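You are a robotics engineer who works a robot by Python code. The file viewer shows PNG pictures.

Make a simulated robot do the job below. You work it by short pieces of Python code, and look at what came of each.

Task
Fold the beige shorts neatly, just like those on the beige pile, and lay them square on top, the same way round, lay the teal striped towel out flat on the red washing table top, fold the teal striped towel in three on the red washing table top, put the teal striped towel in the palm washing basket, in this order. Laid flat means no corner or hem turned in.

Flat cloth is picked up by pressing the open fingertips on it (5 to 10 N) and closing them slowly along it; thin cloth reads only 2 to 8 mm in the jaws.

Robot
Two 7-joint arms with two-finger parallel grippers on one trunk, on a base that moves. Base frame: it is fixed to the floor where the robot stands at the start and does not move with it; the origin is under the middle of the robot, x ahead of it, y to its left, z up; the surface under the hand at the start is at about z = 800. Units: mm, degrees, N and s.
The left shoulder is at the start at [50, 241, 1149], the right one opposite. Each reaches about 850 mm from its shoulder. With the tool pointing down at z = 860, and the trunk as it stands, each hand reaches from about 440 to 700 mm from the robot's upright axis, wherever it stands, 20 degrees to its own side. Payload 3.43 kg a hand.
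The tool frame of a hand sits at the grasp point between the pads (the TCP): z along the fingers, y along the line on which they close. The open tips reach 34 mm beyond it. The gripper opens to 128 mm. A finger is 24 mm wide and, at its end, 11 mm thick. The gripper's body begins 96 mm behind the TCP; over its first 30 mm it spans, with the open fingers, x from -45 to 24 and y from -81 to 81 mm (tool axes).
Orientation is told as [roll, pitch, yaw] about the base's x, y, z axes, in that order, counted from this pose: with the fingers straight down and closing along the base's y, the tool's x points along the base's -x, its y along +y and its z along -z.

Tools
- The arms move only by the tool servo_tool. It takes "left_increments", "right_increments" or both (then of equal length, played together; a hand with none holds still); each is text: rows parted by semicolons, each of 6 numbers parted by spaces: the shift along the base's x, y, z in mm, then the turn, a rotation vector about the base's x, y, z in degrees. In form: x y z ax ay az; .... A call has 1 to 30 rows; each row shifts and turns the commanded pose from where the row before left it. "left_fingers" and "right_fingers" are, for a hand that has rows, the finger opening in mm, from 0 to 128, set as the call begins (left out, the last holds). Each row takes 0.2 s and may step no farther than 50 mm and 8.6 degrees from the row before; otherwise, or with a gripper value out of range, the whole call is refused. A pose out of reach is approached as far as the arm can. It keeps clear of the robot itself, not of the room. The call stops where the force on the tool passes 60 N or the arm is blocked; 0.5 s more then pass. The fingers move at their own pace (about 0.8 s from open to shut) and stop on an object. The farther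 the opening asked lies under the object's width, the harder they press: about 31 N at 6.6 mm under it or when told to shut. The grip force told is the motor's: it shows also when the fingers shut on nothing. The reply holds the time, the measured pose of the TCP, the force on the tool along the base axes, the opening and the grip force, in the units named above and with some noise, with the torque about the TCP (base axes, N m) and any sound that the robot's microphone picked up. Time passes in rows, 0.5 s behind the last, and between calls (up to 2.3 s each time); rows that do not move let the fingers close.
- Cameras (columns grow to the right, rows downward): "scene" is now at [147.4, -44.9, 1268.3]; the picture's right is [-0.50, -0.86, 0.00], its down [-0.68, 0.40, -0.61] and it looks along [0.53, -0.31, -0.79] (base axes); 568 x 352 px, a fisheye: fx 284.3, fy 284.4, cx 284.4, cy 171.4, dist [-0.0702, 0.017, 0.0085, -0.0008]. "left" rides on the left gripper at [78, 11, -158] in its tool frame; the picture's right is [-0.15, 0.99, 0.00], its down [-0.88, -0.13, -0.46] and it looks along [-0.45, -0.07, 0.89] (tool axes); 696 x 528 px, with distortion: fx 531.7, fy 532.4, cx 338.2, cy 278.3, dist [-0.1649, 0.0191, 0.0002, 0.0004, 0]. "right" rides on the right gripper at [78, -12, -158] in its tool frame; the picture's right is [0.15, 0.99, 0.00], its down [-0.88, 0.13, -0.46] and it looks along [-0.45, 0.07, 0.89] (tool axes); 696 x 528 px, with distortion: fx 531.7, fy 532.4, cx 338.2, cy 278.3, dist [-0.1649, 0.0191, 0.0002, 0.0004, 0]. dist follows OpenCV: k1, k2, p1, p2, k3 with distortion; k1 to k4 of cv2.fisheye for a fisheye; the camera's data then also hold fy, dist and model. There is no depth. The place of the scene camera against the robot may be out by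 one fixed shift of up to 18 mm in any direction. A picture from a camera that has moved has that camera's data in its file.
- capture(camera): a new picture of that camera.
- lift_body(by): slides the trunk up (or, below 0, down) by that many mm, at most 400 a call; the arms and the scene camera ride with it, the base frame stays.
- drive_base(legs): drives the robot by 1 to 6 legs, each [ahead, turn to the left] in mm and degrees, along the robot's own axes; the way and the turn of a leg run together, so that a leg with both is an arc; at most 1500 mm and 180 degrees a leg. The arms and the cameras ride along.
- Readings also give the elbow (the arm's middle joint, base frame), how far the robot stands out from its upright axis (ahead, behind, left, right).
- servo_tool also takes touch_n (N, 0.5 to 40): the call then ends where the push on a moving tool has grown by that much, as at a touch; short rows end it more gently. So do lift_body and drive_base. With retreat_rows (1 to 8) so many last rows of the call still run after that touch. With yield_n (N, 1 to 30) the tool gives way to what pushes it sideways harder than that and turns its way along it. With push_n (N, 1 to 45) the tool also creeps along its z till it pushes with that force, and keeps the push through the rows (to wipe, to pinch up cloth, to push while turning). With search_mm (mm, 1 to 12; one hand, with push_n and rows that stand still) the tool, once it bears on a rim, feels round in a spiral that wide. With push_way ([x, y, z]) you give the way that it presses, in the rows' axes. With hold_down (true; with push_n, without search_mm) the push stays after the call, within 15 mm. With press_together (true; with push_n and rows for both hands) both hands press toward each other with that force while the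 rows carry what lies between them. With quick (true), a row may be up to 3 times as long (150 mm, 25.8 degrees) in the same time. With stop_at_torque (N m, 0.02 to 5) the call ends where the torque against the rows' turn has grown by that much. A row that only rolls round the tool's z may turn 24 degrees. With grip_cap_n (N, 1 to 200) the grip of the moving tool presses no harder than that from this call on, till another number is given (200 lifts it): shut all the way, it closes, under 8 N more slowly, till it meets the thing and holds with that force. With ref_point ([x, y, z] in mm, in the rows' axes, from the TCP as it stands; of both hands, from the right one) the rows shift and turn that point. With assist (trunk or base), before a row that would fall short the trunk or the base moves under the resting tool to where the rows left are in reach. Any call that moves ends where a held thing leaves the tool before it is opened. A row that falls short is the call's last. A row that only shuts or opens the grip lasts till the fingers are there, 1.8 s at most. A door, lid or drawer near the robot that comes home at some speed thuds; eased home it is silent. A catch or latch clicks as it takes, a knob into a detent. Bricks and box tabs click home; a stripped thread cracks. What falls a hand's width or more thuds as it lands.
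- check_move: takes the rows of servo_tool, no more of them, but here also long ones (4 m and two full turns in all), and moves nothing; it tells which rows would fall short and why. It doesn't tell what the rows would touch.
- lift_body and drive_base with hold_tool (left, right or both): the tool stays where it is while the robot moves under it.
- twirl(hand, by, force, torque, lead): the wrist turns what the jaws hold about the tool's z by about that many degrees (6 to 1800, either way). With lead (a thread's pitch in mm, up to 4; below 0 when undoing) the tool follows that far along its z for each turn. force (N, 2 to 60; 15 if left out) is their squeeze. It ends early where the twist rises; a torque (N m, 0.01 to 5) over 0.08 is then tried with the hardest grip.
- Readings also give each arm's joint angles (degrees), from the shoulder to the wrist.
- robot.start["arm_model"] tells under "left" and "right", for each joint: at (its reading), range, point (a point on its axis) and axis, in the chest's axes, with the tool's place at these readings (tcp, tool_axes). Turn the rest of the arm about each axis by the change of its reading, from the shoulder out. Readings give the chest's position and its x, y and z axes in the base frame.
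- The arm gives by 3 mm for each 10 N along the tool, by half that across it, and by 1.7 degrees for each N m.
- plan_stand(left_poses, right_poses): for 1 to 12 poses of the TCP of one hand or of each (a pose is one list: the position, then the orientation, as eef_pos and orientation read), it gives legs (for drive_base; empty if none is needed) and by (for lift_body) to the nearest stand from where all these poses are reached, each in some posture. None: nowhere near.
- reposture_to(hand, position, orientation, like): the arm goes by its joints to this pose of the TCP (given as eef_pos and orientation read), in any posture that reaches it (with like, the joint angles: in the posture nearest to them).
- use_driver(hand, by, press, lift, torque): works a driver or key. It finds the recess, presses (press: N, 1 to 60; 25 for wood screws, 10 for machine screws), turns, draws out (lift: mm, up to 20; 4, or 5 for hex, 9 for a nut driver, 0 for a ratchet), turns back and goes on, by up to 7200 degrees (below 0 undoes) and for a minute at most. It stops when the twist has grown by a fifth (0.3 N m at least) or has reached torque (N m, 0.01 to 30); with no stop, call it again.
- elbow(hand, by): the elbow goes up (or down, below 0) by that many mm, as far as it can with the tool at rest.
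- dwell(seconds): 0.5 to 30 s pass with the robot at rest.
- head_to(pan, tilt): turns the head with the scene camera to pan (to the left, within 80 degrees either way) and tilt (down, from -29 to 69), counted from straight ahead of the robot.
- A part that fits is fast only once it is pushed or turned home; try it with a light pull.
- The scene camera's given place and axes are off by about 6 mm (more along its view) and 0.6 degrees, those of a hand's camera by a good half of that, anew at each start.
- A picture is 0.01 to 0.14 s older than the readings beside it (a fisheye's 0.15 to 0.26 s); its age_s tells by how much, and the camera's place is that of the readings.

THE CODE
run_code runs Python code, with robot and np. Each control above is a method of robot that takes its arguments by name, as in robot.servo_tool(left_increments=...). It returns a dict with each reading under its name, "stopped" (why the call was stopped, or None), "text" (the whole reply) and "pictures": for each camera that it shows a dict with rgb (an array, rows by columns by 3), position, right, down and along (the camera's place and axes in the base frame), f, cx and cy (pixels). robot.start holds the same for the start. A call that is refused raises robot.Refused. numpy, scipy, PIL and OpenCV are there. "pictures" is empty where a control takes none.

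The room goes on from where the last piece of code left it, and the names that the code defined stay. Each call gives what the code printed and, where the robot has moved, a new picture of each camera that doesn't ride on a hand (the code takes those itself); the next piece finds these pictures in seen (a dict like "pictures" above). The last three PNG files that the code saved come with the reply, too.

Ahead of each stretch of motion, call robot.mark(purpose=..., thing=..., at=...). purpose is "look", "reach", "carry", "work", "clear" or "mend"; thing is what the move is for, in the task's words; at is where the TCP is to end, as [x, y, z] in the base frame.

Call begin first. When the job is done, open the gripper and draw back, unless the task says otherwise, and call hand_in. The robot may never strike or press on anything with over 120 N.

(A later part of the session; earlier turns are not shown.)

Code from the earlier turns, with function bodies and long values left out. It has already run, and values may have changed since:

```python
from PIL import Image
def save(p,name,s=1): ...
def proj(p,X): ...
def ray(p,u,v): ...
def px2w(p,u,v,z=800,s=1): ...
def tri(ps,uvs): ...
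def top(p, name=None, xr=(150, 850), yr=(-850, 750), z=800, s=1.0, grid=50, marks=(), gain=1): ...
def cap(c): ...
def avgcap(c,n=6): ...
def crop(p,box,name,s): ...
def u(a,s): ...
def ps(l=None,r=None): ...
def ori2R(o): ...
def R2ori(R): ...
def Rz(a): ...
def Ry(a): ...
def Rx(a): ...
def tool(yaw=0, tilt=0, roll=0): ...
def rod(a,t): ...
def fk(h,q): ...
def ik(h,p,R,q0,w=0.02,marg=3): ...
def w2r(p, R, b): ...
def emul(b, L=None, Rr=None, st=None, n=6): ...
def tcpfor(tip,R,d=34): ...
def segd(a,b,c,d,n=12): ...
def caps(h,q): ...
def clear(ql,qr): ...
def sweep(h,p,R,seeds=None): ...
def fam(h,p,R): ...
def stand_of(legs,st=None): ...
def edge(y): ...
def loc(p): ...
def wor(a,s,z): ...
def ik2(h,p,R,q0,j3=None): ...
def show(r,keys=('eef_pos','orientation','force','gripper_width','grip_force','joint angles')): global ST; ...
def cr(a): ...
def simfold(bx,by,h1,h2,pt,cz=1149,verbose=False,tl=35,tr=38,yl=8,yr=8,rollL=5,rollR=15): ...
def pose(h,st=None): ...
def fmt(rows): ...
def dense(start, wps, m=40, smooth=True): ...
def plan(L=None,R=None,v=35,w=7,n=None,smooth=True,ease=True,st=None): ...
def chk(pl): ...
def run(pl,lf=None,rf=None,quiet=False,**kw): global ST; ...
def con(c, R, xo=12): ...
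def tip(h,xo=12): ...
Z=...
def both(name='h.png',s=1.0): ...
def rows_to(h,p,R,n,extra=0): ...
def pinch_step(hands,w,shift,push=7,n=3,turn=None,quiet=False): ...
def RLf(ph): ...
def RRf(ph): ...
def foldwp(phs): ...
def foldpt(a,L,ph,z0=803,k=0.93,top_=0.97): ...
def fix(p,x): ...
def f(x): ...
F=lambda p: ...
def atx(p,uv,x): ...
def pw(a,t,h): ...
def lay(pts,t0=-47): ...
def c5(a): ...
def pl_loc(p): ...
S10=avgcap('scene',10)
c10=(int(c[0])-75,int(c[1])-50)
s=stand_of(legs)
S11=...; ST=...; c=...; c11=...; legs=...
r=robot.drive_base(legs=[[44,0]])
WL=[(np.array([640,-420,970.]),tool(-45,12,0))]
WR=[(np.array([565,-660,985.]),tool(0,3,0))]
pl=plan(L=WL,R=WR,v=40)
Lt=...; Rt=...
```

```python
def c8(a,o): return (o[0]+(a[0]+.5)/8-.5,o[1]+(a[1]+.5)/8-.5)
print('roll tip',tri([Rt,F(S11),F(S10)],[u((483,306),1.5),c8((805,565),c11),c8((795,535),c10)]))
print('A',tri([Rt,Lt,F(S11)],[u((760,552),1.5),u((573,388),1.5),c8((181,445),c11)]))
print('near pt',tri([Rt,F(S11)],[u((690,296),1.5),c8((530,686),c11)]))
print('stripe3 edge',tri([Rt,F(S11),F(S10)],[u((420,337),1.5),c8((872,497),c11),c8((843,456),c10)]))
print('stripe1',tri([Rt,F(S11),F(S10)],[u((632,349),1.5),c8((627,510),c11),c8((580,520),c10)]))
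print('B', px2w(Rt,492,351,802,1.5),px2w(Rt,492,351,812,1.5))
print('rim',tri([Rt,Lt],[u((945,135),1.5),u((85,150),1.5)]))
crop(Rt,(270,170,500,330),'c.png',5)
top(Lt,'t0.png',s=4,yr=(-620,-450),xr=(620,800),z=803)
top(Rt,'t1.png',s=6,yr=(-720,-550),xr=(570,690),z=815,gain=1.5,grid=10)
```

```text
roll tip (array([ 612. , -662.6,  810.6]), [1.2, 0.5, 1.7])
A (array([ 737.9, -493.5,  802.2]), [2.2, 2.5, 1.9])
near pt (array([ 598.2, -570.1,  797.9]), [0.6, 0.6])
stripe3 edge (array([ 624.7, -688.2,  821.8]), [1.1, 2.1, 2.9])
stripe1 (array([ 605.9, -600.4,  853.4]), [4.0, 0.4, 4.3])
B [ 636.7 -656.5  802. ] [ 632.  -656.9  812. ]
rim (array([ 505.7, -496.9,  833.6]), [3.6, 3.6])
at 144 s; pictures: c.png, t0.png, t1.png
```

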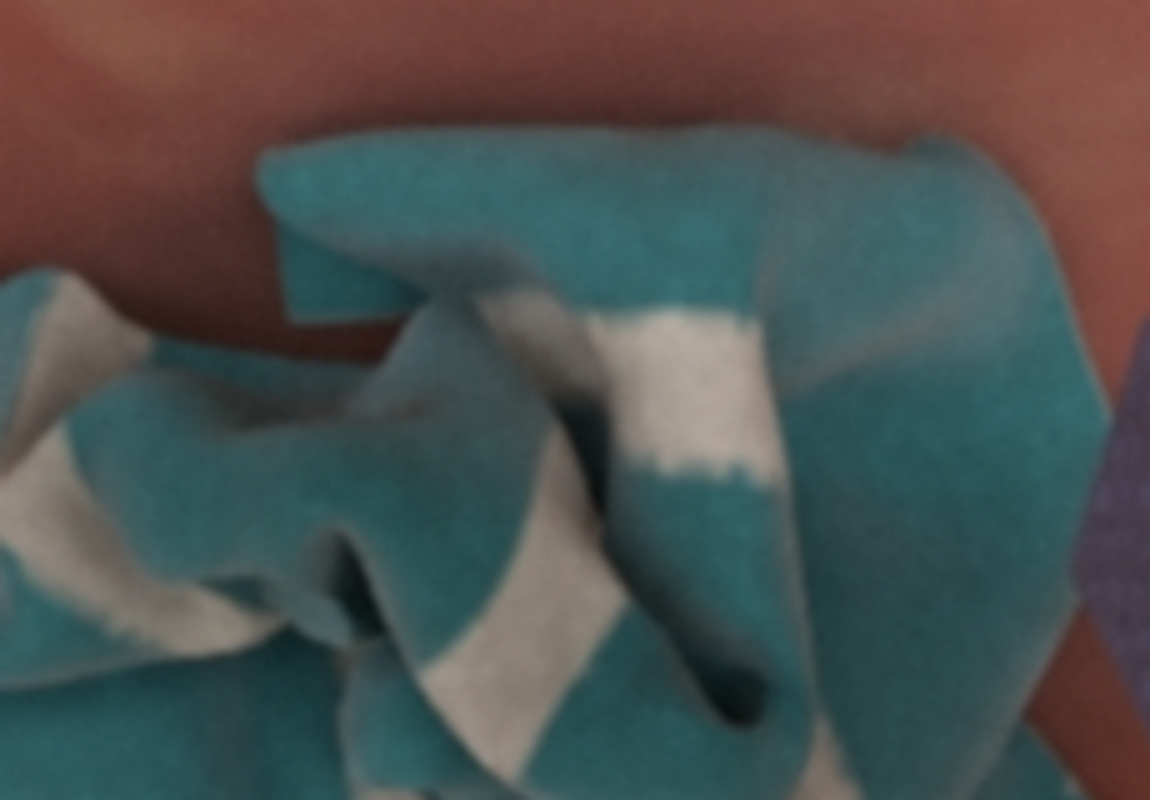

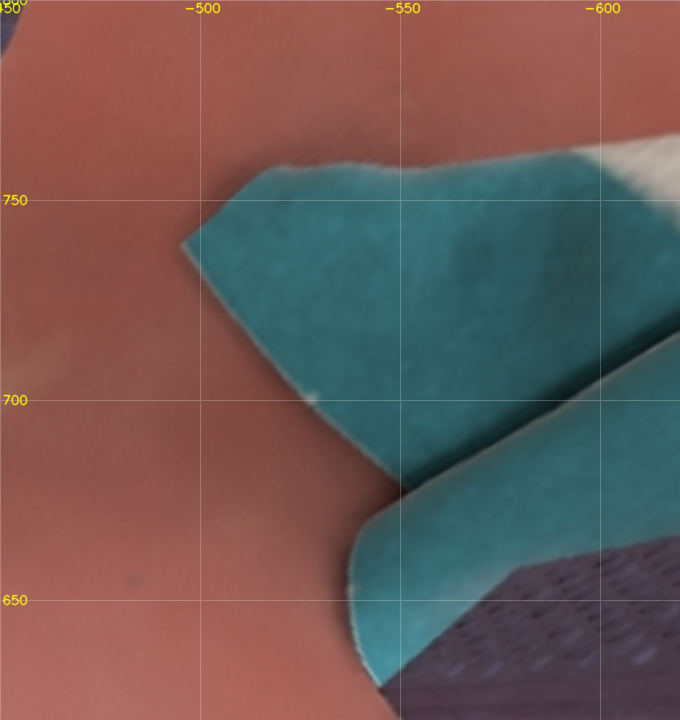

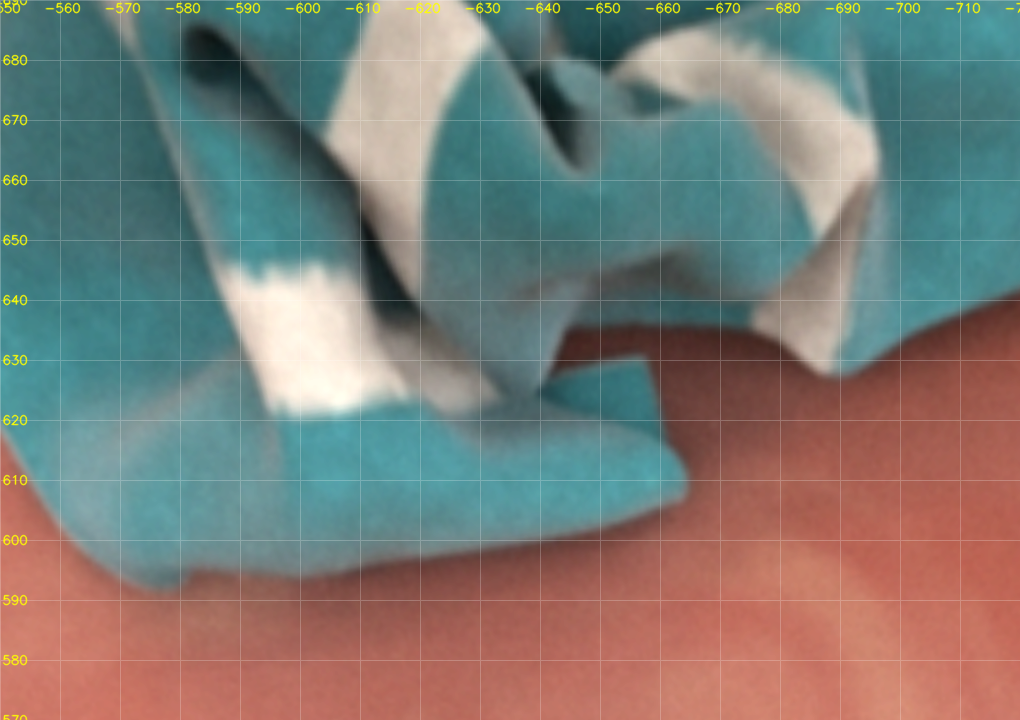

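```python
RB=tool(-80,0,0); cB=np.array([612,-651,800.])
robot.mark(purpose='reach',thing='teal striped towel',at=con(cB,RB).round().tolist())
r=robot.drive_base(legs=[[20,7.5]]); show(r)
pl=plan(R=[(con(cB+[0,0,62],RB),RB)],v=30,w=8)
if chk(pl):
    run(pl,rf=36)
    Rb=avgcap('right',4); save(Rb,'r.png',1.5)
    top(Rb,'t1.png',s=6,yr=(-720,-550),xr=(570,690),z=808,gain=1.5,grid=10)
    print(tri([Rt,Rb],[u((483,306),1.5),proj(Rb,(612,-662.6,810.6))]))
```

```text
t 145.5 stopped: None base [50.8, -386.6, -10.5] chest [50.0, -385.3, 1147.8]
  left eef_pos=[658.5, -348.5, 969.8] orientation=[-0.1, -11.8, -37.9] force=[0.3, 2.0, 1.1] gripper_width=99.8 grip_force=0.1 joint angles=[97.0, 28.8, -91.6, 75.3, 91.8, -82.1, 19.2]
  right eef_pos=[613.5, -596.0, 985.0] orientation=[0.1, -3.0, 6.8] force=[-0.9, -0.8, 0.0] gripper_width=127.7 grip_force=0.2 joint angles=[98.1, 15.0, -90.6, 58.7, -85.4, 92.6, -153.4]
   ['stops so far: 3']
check: 12 rows: every row is in reach
t 148.4 stopped: None base [50.9, -386.7, -10.5] chest [50.0, -385.6, 1147.8]
  left eef_pos=[658.6, -348.5, 970.0] orientation=[-0.1, -11.8, -37.9] force=[1.4, 2.5, 0.6] gripper_width=99.8 grip_force=0.0 joint angles=[97.1, 28.8, -91.6, 75.3, 91.8, -82.1, 19.2]
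  right eef_pos=[612.1, -651.3, 896.2] orientation=[0.0, -0.1, -80.3] force=[-0.9, 0.2, -0.6] gripper_width=35.9 grip_force=0.0 joint angles=[90.4, 19.1, -94.3, 56.2, -87.5, 86.8, -73.1]
   ["right joints allow a turn about the tool's z of: [240.0, -90.0]", 'stops so far: 3']
(array([ 612.4, -663.6,  808.2]), [0.2, 0.2])
at 148 s; pictures: scene, r.png, t1.png
```

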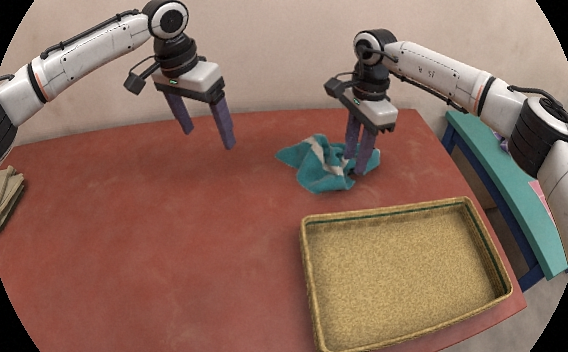

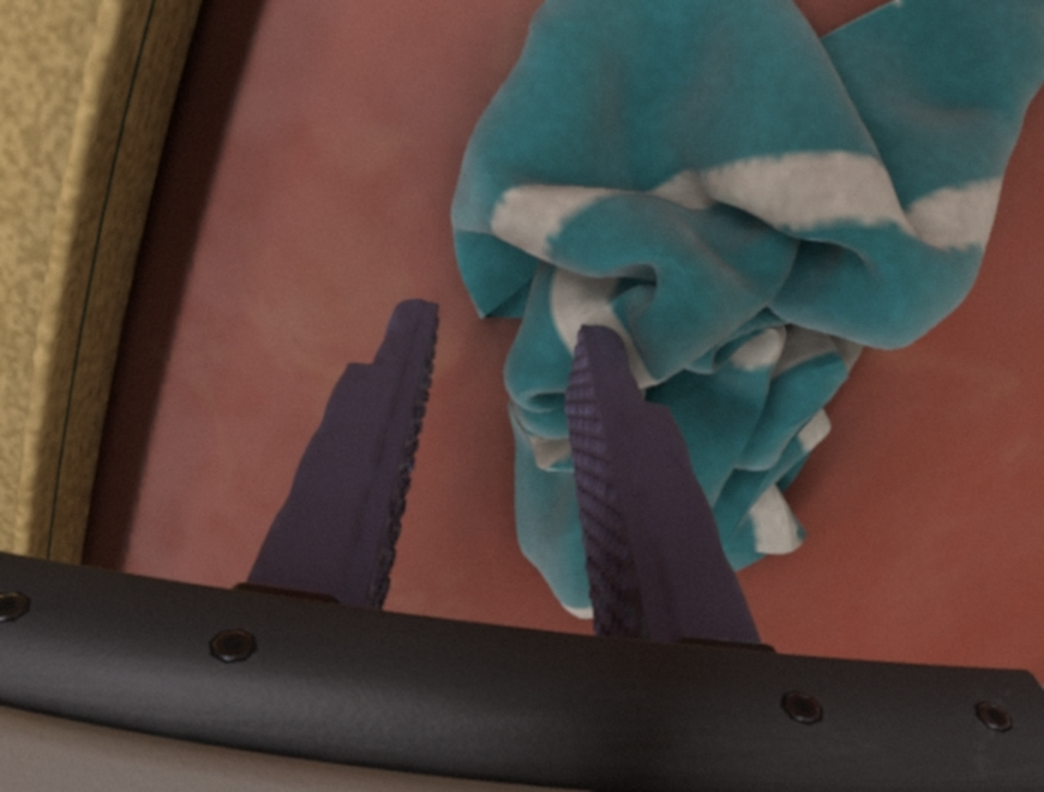

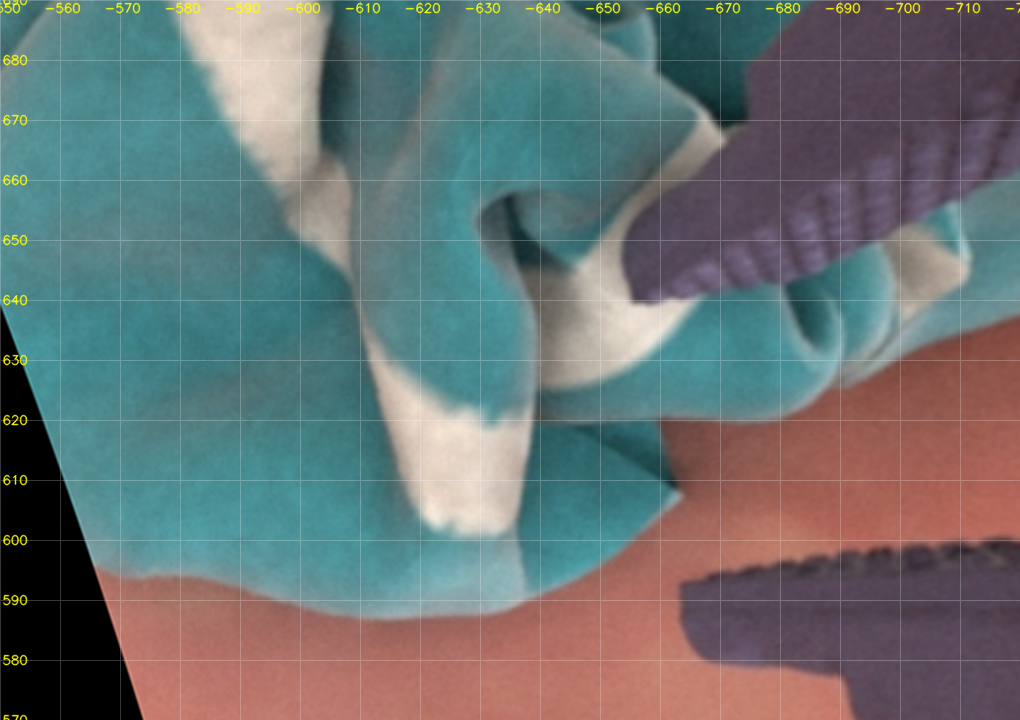

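```python
WR=[(con((592,-684,835),RB),RB),(con((595,-685,808),RB),RB),(con((611,-682,805),RB),RB),(con((610,-654,804.5),RB),RB)]
pl=plan(R=WR,v=14)
robot.mark(purpose='reach',thing='teal striped towel',at=WR[-1][0].round().tolist())
if chk(pl):
    run(pl,rf=31)
    Rb=avgcap('right',3); crop(Rb,(180,80,540,350),'r.png',3)
    S12=avgcap('scene',4); crop(S12,(265,115,400,205),'c.png',8)
```

```text
check: 10 rows: every row is in reach
t 150.9 stopped: None base [50.9, -386.7, -10.5] chest [50.0, -385.6, 1147.8]
  left eef_pos=[658.5, -348.6, 970.1] orientation=[-0.1, -11.8, -37.9] force=[1.4, 2.4, 0.6] gripper_width=99.8 grip_force=0.0 joint angles=[97.1, 28.8, -91.6, 75.3, 91.8, -82.1, 19.2]
  right eef_pos=[610.6, -653.9, 838.1] orientation=[0.0, -0.2, -79.7] force=[-0.9, -0.5, 0.2] gripper_width=30.7 grip_force=0.0 joint angles=[84.9, 18.6, -95.6, 54.7, -90.0, 81.4, -74.3]
   ["right joints allow a turn about the tool's z of: [240.0, -90.0]", 'stops so far: 3']
at 151 s; pictures: scene, r.png, c.png
```

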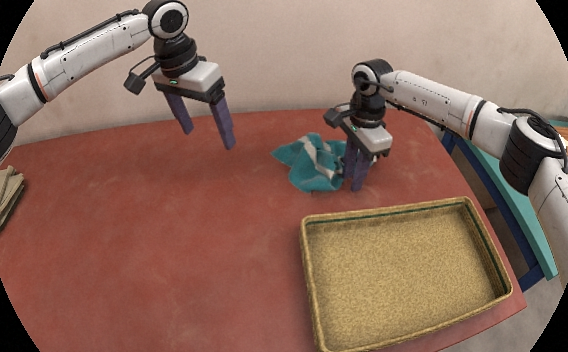

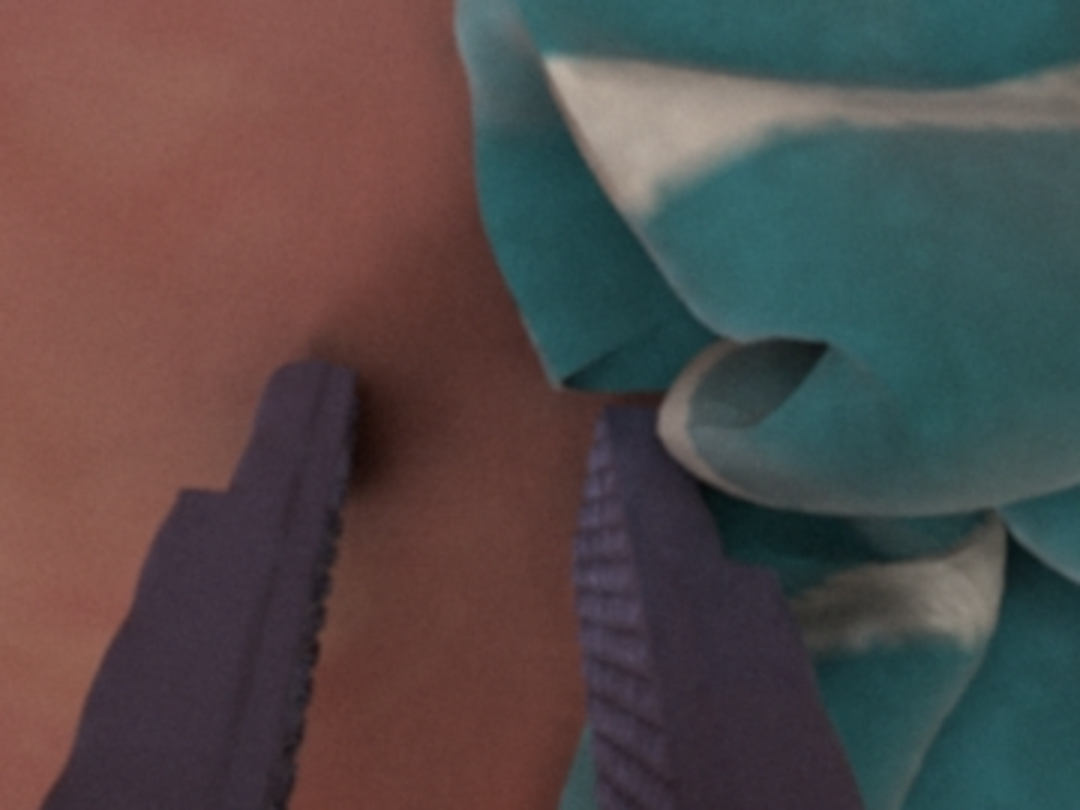

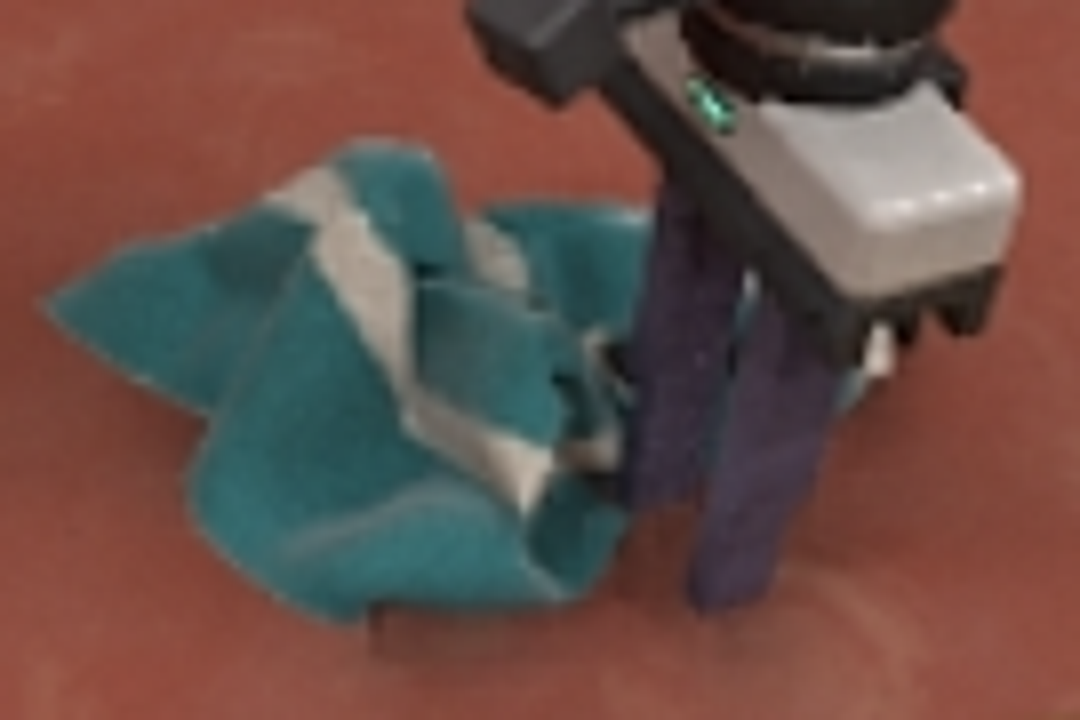

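```python
def c3(a): return (180+(a[0]+.5)/3-.5,80+(a[1]+.5)/3-.5)
for nm,a,z in [('tip',(562,386),809),('flap edge',(665,392),802),('roll near',(500,270),815),('overhang',(660,425),840),('far finger',(607,408),804),('near finger',(355,372),804)]:
    print(nm,px2w(Rb,*c3(a),z=z))
print(tri([Rb,F(S12)],[c3((562,386)),c8((625,520),(265,115))]))
print('A',px2w(F(S12),*c8((42,303),(265,115)),z=802))
top(Rb,'t1.png',s=6,yr=(-720,-550),xr=(570,690),z=808,gain=1.5,grid=10)
```

```text
tip [ 617.2 -638.4  809. ]
flap edge [ 631.2 -637.1  802. ]
roll near [ 604.5 -625.3  815. ]
overhang [ 623.2 -629.1  840. ]
far finger [ 624.5 -641.   804. ]
near finger [ 592.5 -646.6  804. ]
(array([ 616.7, -633.7,  814.4]), [2.9, 2.9])
A [ 751.9 -482.7  802. ]
at 151 s; pictures: t1.png
```

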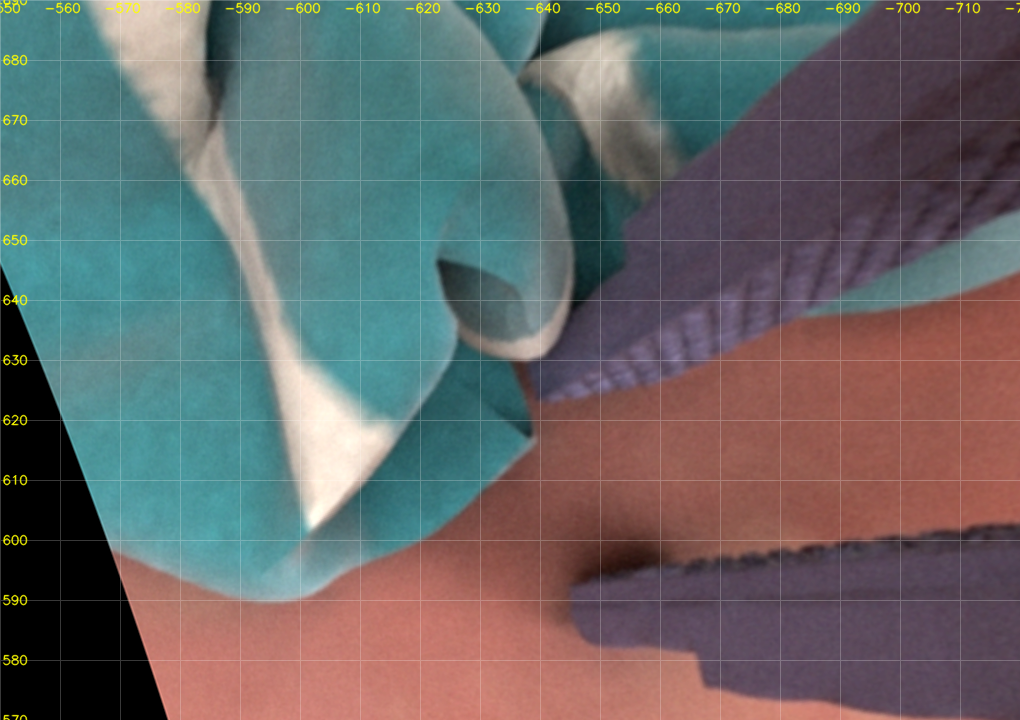

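```python
RB=tool(-80,-40,0)
WR=[(con((616,-663,810),RB),RB),(con((612,-630,809),RB),RB)]
pl=plan(R=WR,v=14,smooth=False)
robot.mark(purpose='mend',thing='teal striped towel',at=WR[-1][0].round().tolist())
if chk(pl):
    run(pl,rf=37); print(tip('right'))
    Rb=avgcap('right',3); crop(Rb,(180,80,540,350),'r.png',3)
    S12=avgcap('scene',4); crop(S12,(265,115,400,205),'c.png',8)
```

```text
check: 10 rows: right hand would fall short: row 6, 7 (row 6: the arm is stretched; short by 3.0 mm and 3.0 degrees; the last pose is in reach with the trunk moved by -50.0 mm; with assist the robot looks for a place from which the rows are in reach)
at 151 s; pictures: scene
```

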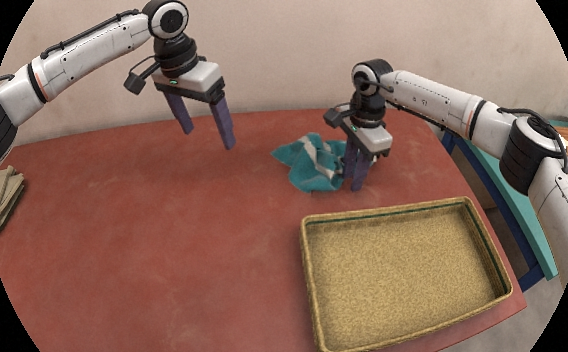

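```python
RB=tool(-87,-37,0)
WR=[(con((613,-661,810),RB),RB),(con((612,-630,809),RB),RB)]
pl=plan(R=WR,v=14,smooth=False)
if chk(pl):
    run(pl,rf=37); print(tip('right'))
    Rb=avgcap('right',3); crop(Rb,(180,80,540,350),'r.png',3)
    S12=avgcap('scene',4); crop(S12,(265,115,400,205),'c.png',8)
```

```text
check: 9 rows: every row is in reach
t 153.2 stopped: None base [50.9, -386.7, -10.5] chest [49.9, -385.7, 1147.8]
  left eef_pos=[658.5, -348.6, 970.1] orientation=[-0.1, -11.8, -37.9] force=[1.2, 2.6, 1.4] gripper_width=99.8 grip_force=0.0 joint angles=[97.1, 28.8, -91.6, 75.3, 91.8, -82.1, 19.2]
  right eef_pos=[612.0, -641.1, 843.3] orientation=[0.1, 37.2, -86.9] force=[-0.7, 0.2, -0.9] gripper_width=36.9 grip_force=0.0 joint angles=[75.1, 20.9, -77.6, 33.9, -66.1, 84.5, -95.5]
   ["right joints allow a turn about the tool's z of: [270.0, -70.0]", 'stops so far: 3']
[ 611.5 -630.1  809. ]
at 153 s; pictures: scene, r.png, c.png
```

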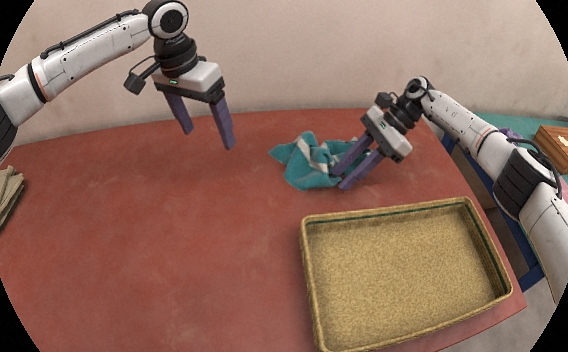

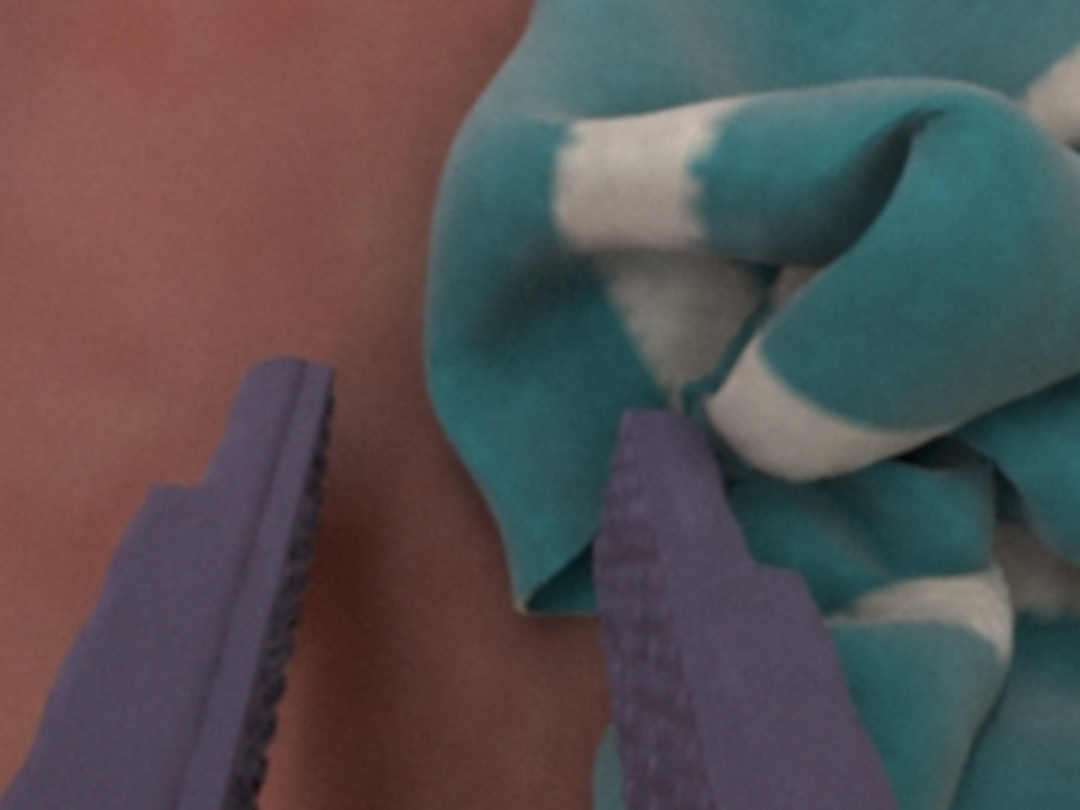

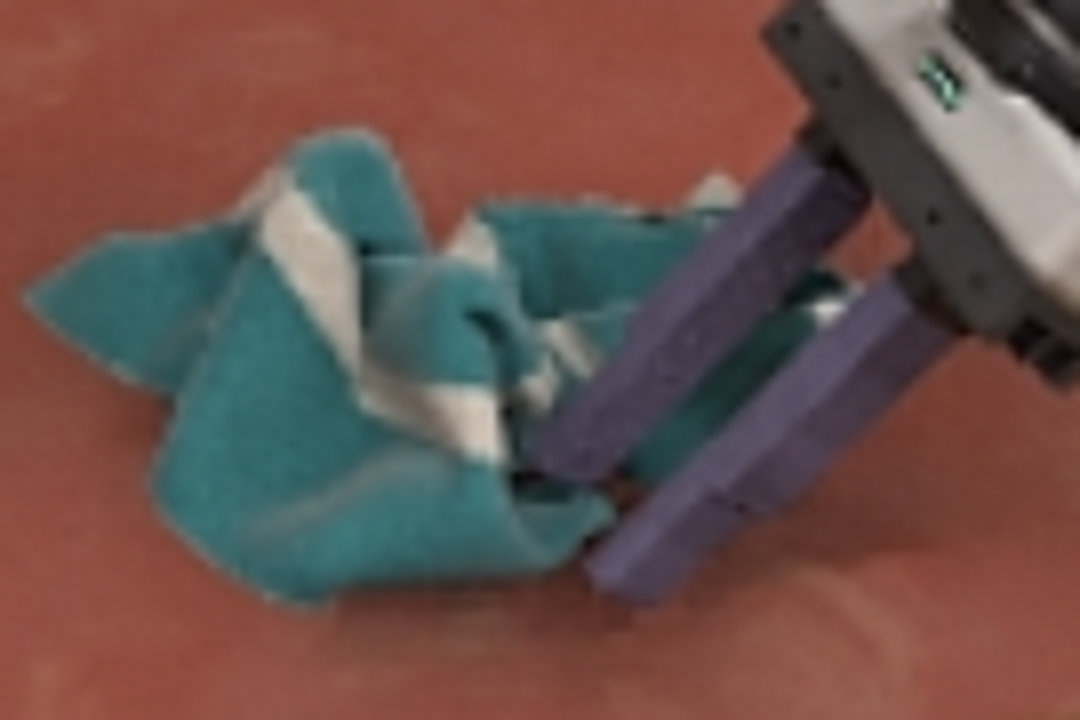

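```python
robot.mark(purpose='reach',thing='teal striped towel',at=(pose('right')[0]+[14,4,-8]).round().tolist())
rows=np.zeros((6,6)); rows[0,:3]=[0,3,-4]
run({'right':rows},push_n=5,push_way=[0,0,-1]); print(tip('right'))
pinch_step(['right'],20,7,push=5,n=2); pinch_step(['right'],0,7,push=5,n=3)
Rb=avgcap('right',3); crop(Rb,(180,80,540,350),'r.png',3)
S12=avgcap('scene',4); crop(S12,(265,115,400,205),'c.png',8); print(tip('right'))
```

```text
t 154.5 stopped: None base [50.9, -386.7, -10.5] chest [49.6, -385.5, 1147.9]
  left eef_pos=[658.2, -348.5, 970.2] orientation=[-0.1, -11.8, -37.9] force=[1.2, 2.7, 1.4] gripper_width=99.8 grip_force=0.0 joint angles=[97.0, 28.8, -91.6, 75.3, 91.8, -82.1, 19.2]
  right eef_pos=[612.5, -638.3, 835.3] orientation=[0.5, 37.4, -86.7] force=[-0.9, -1.0, 5.2] gripper_width=36.9 grip_force=0.0 joint angles=[74.4, 20.2, -77.5, 32.9, -66.1, 83.7, -96.5]
   ["right joints allow a turn about the tool's z of: [270.0, -70.0]", 'stops so far: 3']
[ 612.2 -627.2  801. ]
t 155.2 stopped: None base [50.9, -386.7, -10.5] chest [49.4, -385.6, 1147.8]
  left eef_pos=[658.1, -348.5, 970.4] orientation=[-0.1, -11.8, -37.9] force=[-0.4, 0.6, 0.2] gripper_width=99.8 grip_force=0.0 joint angles=[97.1, 28.8, -91.6, 75.3, 91.8, -82.1, 19.2]
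  right eef_pos=[619.1, -637.2, 835.3] orientation=[0.4, 37.4, -86.8] force=[-0.9, -1.8, 4.3] gripper_width=19.8 grip_force=0.0 joint angles=[75.1, 17.1, -77.5, 27.0, -66.1, 84.9, -98.8]
   ["right joints allow a turn about the tool's z of: [270.0, -70.0]", 'stops so far: 3']
t 156.1 stopped: None base [50.9, -386.7, -10.5] chest [49.5, -385.1, 1147.9]
  left eef_pos=[658.2, -348.2, 970.3] orientation=[-0.1, -11.8, -37.9] force=[1.1, 1.5, -0.7] gripper_width=99.8 grip_force=0.0 joint angles=[97.1, 28.8, -91.6, 75.3, 91.8, -82.1, 19.3]
  right eef_pos=[626.1, -636.6, 835.4] orientation=[0.1, 37.5, -86.9] force=[-2.5, -1.7, 5.0] gripper_width=2.1 grip_force=31.4 joint angles=[76.5, 11.0, -77.5, 14.8, -66.0, 87.8, -104.2]
   ["right joints allow a turn about the tool's z of: [280.0, -70.0]", 'stops so far: 3']
[ 625.6 -625.4  801.1]
at 156 s; pictures: scene, r.png, c.png
```

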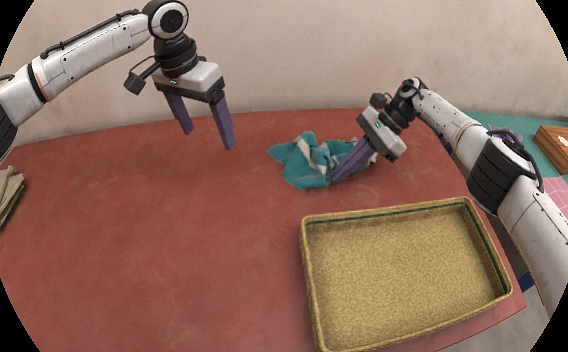

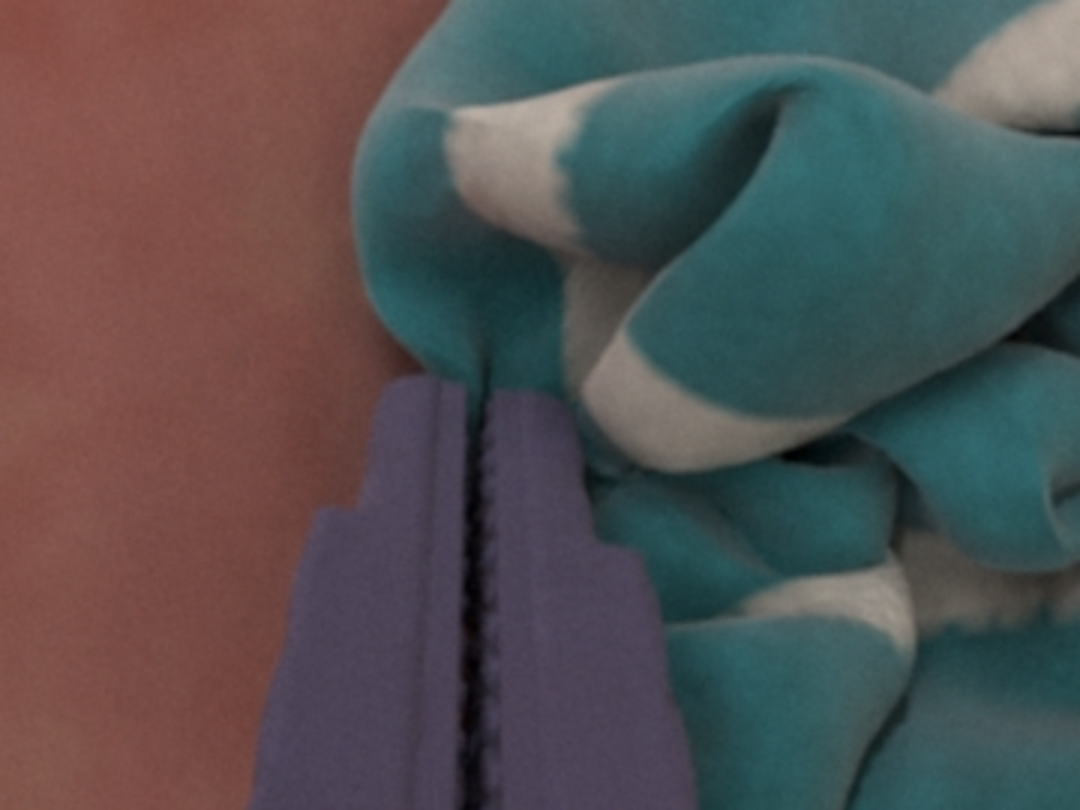

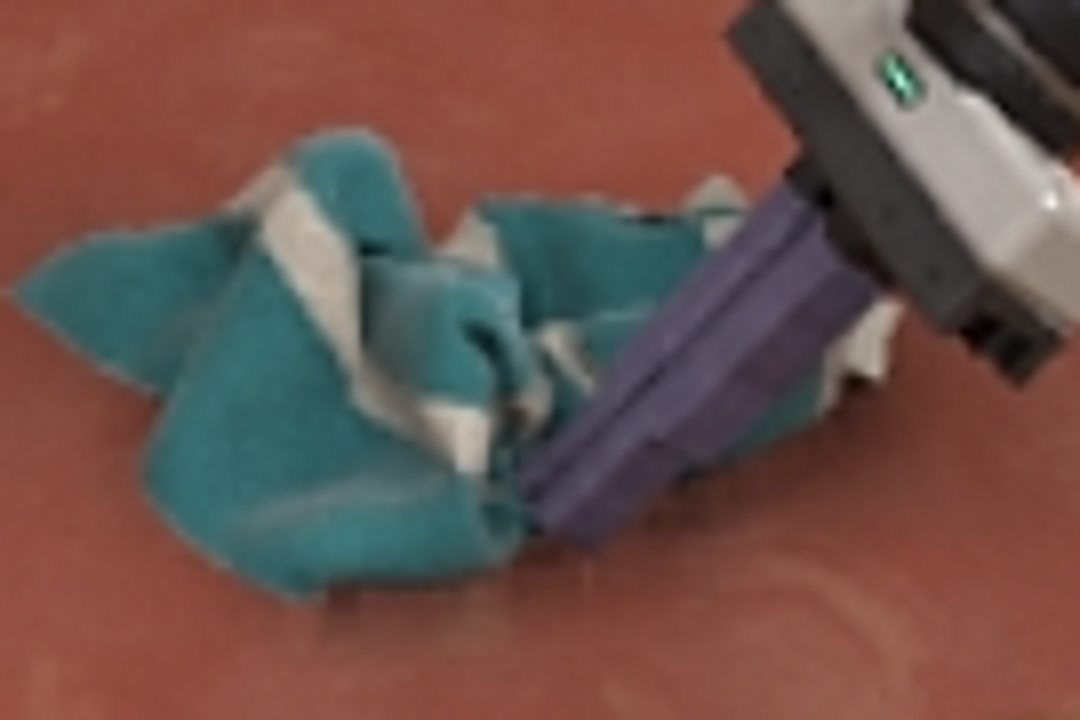

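```python
A=px2w(F(S12),*c8((12,292),(265,115)),z=802); print(A)
RA=tool(-18,38,0)
pA=con((A[0]-4,A[1]-32,850),RA)
pl=plan(L=[(pA,RA)],v=28)
b=(*ST['chest position'][:2],ST['robot x, y, heading'][2],ST['chest position'][2])
q,e=ik2('left',*w2r(pA-[0,0,50],RA,b),ST['left_joint angles']); print(q.round(),e,clear(q,ST['right_joint angles']))
robot.mark(purpose='reach',thing='teal striped towel',at=pA.round().tolist())
if chk(pl):
    run(pl,lf=44)
    La=avgcap('left',3); save(La,'l.png',1.5); top(La,'t0.png',s=5,yr=(-600,-420),xr=(670,820),z=802,grid=10)
```

```text
[ 759.1 -473.7  802. ]
[ 80.   3. -99.  52.  56. -51.  57.] 0.010561506640185436 81.77887536487972
check: 9 rows: every row is in reach
t 158.2 stopped: None base [50.9, -386.7, -10.5] chest [49.5, -385.4, 1148.7]
  left eef_pos=[744.6, -502.1, 884.2] orientation=[-0.3, -38.0, -18.0] force=[0.0, 2.6, 2.5] gripper_width=43.7 grip_force=0.0 joint angles=[85.5, 4.9, -98.5, 55.6, 60.4, -54.6, 55.8]
  right eef_pos=[626.3, -636.8, 835.4] orientation=[0.2, 37.4, -86.8] force=[-2.2, -1.4, 4.5] gripper_width=2.1 grip_force=31.1 joint angles=[76.5, 10.7, -77.5, 14.0, -66.0, 87.8, -104.6]
   ["left joints allow a turn about the tool's z of: [230.0, -150.0]", 'stops so far: 3']
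at 158 s; pictures: scene, l.png, t0.png
```

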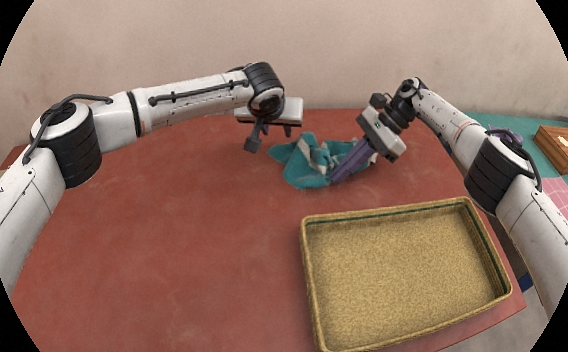

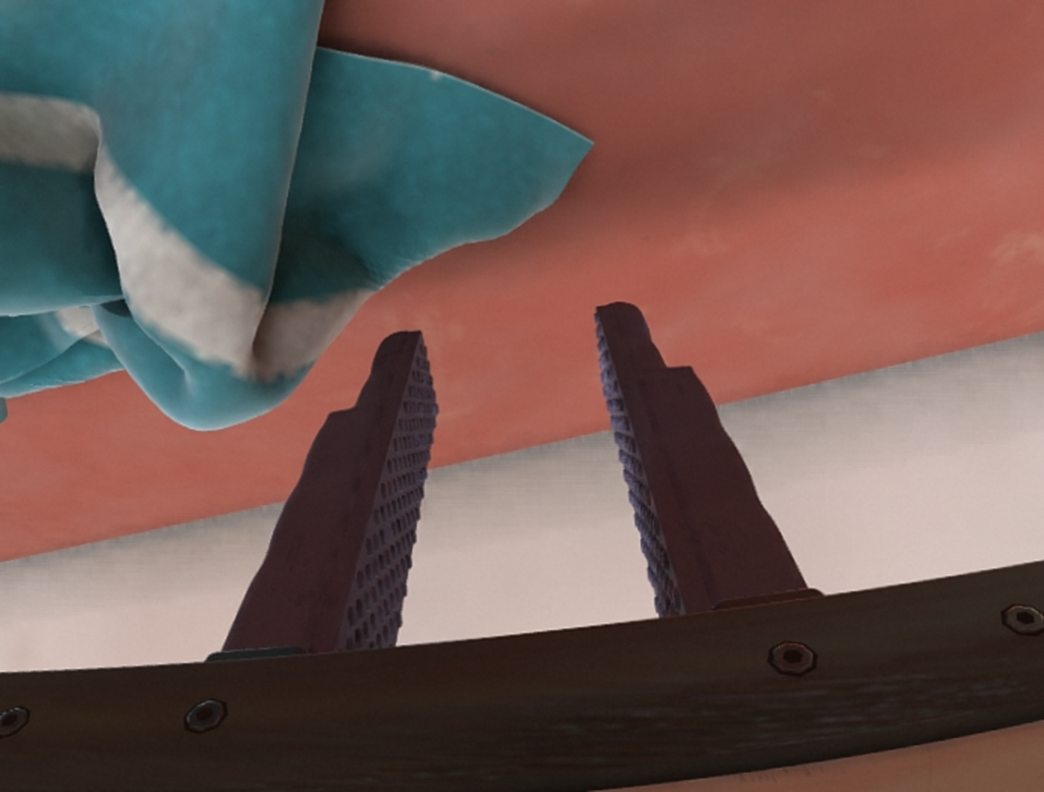

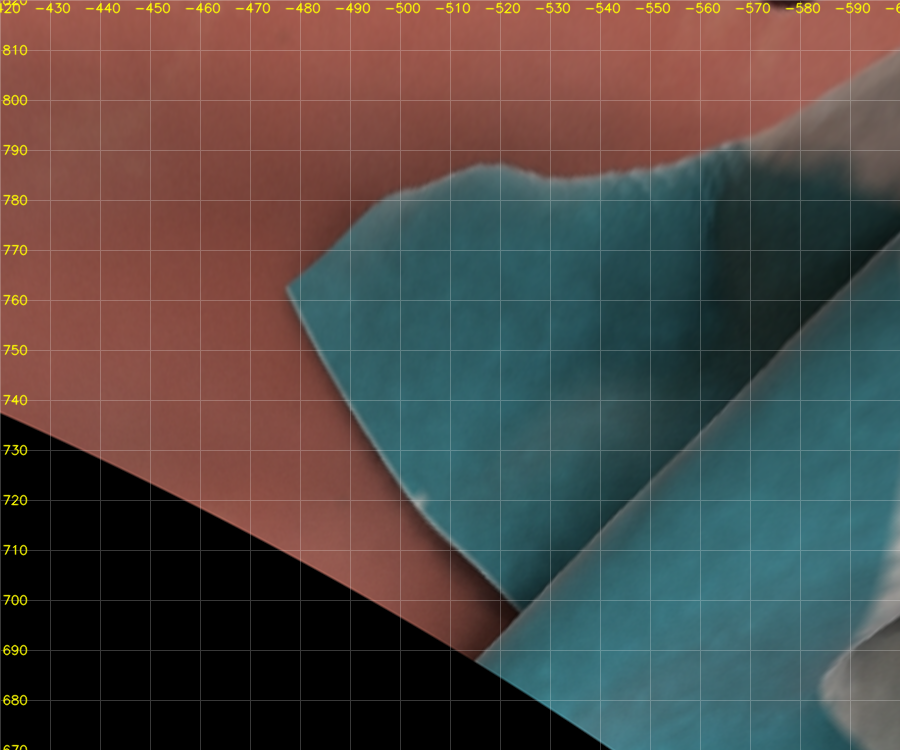

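```python
RA=tool(-15,38,0); pA=con((755,-507,805),RA)
robot.mark(purpose='reach',thing='teal striped towel',at=pA.round().tolist())
pl=plan(L=[(pA,RA)],v=18)
if chk(pl):
    run(pl,quiet=True); run({'left':Z(6)},push_n=6,push_way=[0,0,-1]); print(tip('left')); a0=cap('left')
    pinch_step(['left'],24,-9,push=6,n=2,quiet=True); a1=cap('left'); pinch_step(['left'],0,-10,push=6,n=3); a2=cap('left')
    Image.fromarray(np.hstack([a['rgb'][60:380,130:560] for a in (a0,a1,a2)])).save('l.png')
```

```text
check: 4 rows: every row is in reach
t 160.9 stopped: None base [50.9, -386.7, -10.5] chest [49.3, -385.3, 1148.7]
  left eef_pos=[744.0, -504.0, 836.3] orientation=[0.1, -38.0, -15.0] force=[0.8, 2.4, 5.3] gripper_width=43.7 grip_force=0.1 joint angles=[80.4, 1.3, -99.8, 49.9, 55.7, -52.4, 60.0]
  right eef_pos=[626.2, -636.8, 835.4] orientation=[0.2, 37.4, -86.8] force=[-1.9, -1.5, 4.5] gripper_width=2.1 grip_force=31.0 joint angles=[76.5, 10.7, -77.5, 14.0, -66.0, 87.8, -104.6]
   ["left joints allow a turn about the tool's z of: [240.0, -140.0]", 'stops so far: 3']
[ 755.1 -506.9  802.1]
t 163.0 stopped: None base [50.9, -386.7, -10.5] chest [49.1, -385.3, 1148.7]
  left eef_pos=[739.0, -522.5, 836.2] orientation=[0.5, -38.3, -15.2] force=[1.2, 4.3, 6.0] gripper_width=4.7 grip_force=5.0 joint angles=[79.9, -2.2, -99.4, 46.6, 54.9, -52.9, 60.3]
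  right eef_pos=[626.2, -636.8, 835.4] orientation=[0.2, 37.4, -86.8] force=[-1.5, -1.4, 3.6] gripper_width=2.1 grip_force=30.9 joint angles=[76.5, 10.7, -77.5, 14.0, -66.1, 87.8, -104.6]
   ["left joints allow a turn about the tool's z of: [240.0, -120.0]", 'stops so far: 3']
at 163 s; pictures: scene, l.png
```

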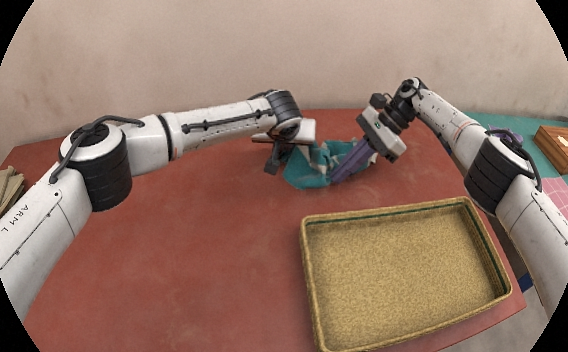

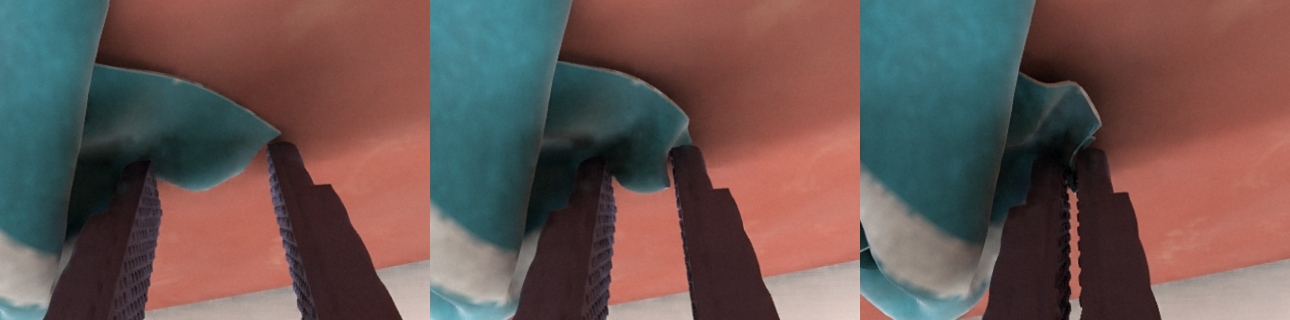

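```python
def W_(c,R): return (con(c,R,0),R)
WL=[W_((745,-505,870),tool(-12,38,0)),W_((700,-450,1060),tool(12,38,0))]
WR=[W_((625,-622,870),tool(-88,-32,5)),W_((640,-650,1060),tool(-92,-22,28))]
pl=plan(L=WL,R=WR,v=24)
robot.mark(purpose='work',thing='teal striped towel',at=WL[-1][0].round().tolist())
if chk(pl):
    run(pl); Lq,Rq=both(); S13=avgcap('scene',3); crop(S13,(180,0,460,230),'c.png',4.5)
```

```text
check: 13 rows: every row is in reach
t 166.0 stopped: None base [50.9, -386.7, -10.5] chest [50.1, -385.5, 1147.9]
  left eef_pos=[680.1, -453.9, 1084.1] orientation=[-0.1, -37.5, 12.2] force=[2.5, 3.7, 3.0] gripper_width=4.4 grip_force=4.7 joint angles=[105.0, 5.2, -89.4, 67.9, 65.7, -93.4, 82.5]
  right eef_pos=[623.8, -661.4, 1084.7] orientation=[27.9, 22.2, -92.0] force=[-2.0, -0.3, -1.0] gripper_width=2.1 grip_force=30.6 joint angles=[97.2, 42.3, -77.1, 82.7, -85.3, 73.2, -51.3]
   ["left joints allow a turn about the tool's z of: [250.0, -120.0]", "right joints allow a turn about the tool's z of: [220.0, -120.0]", 'stops so far: 3']
at 166 s; pictures: scene, h.png, c.png
```

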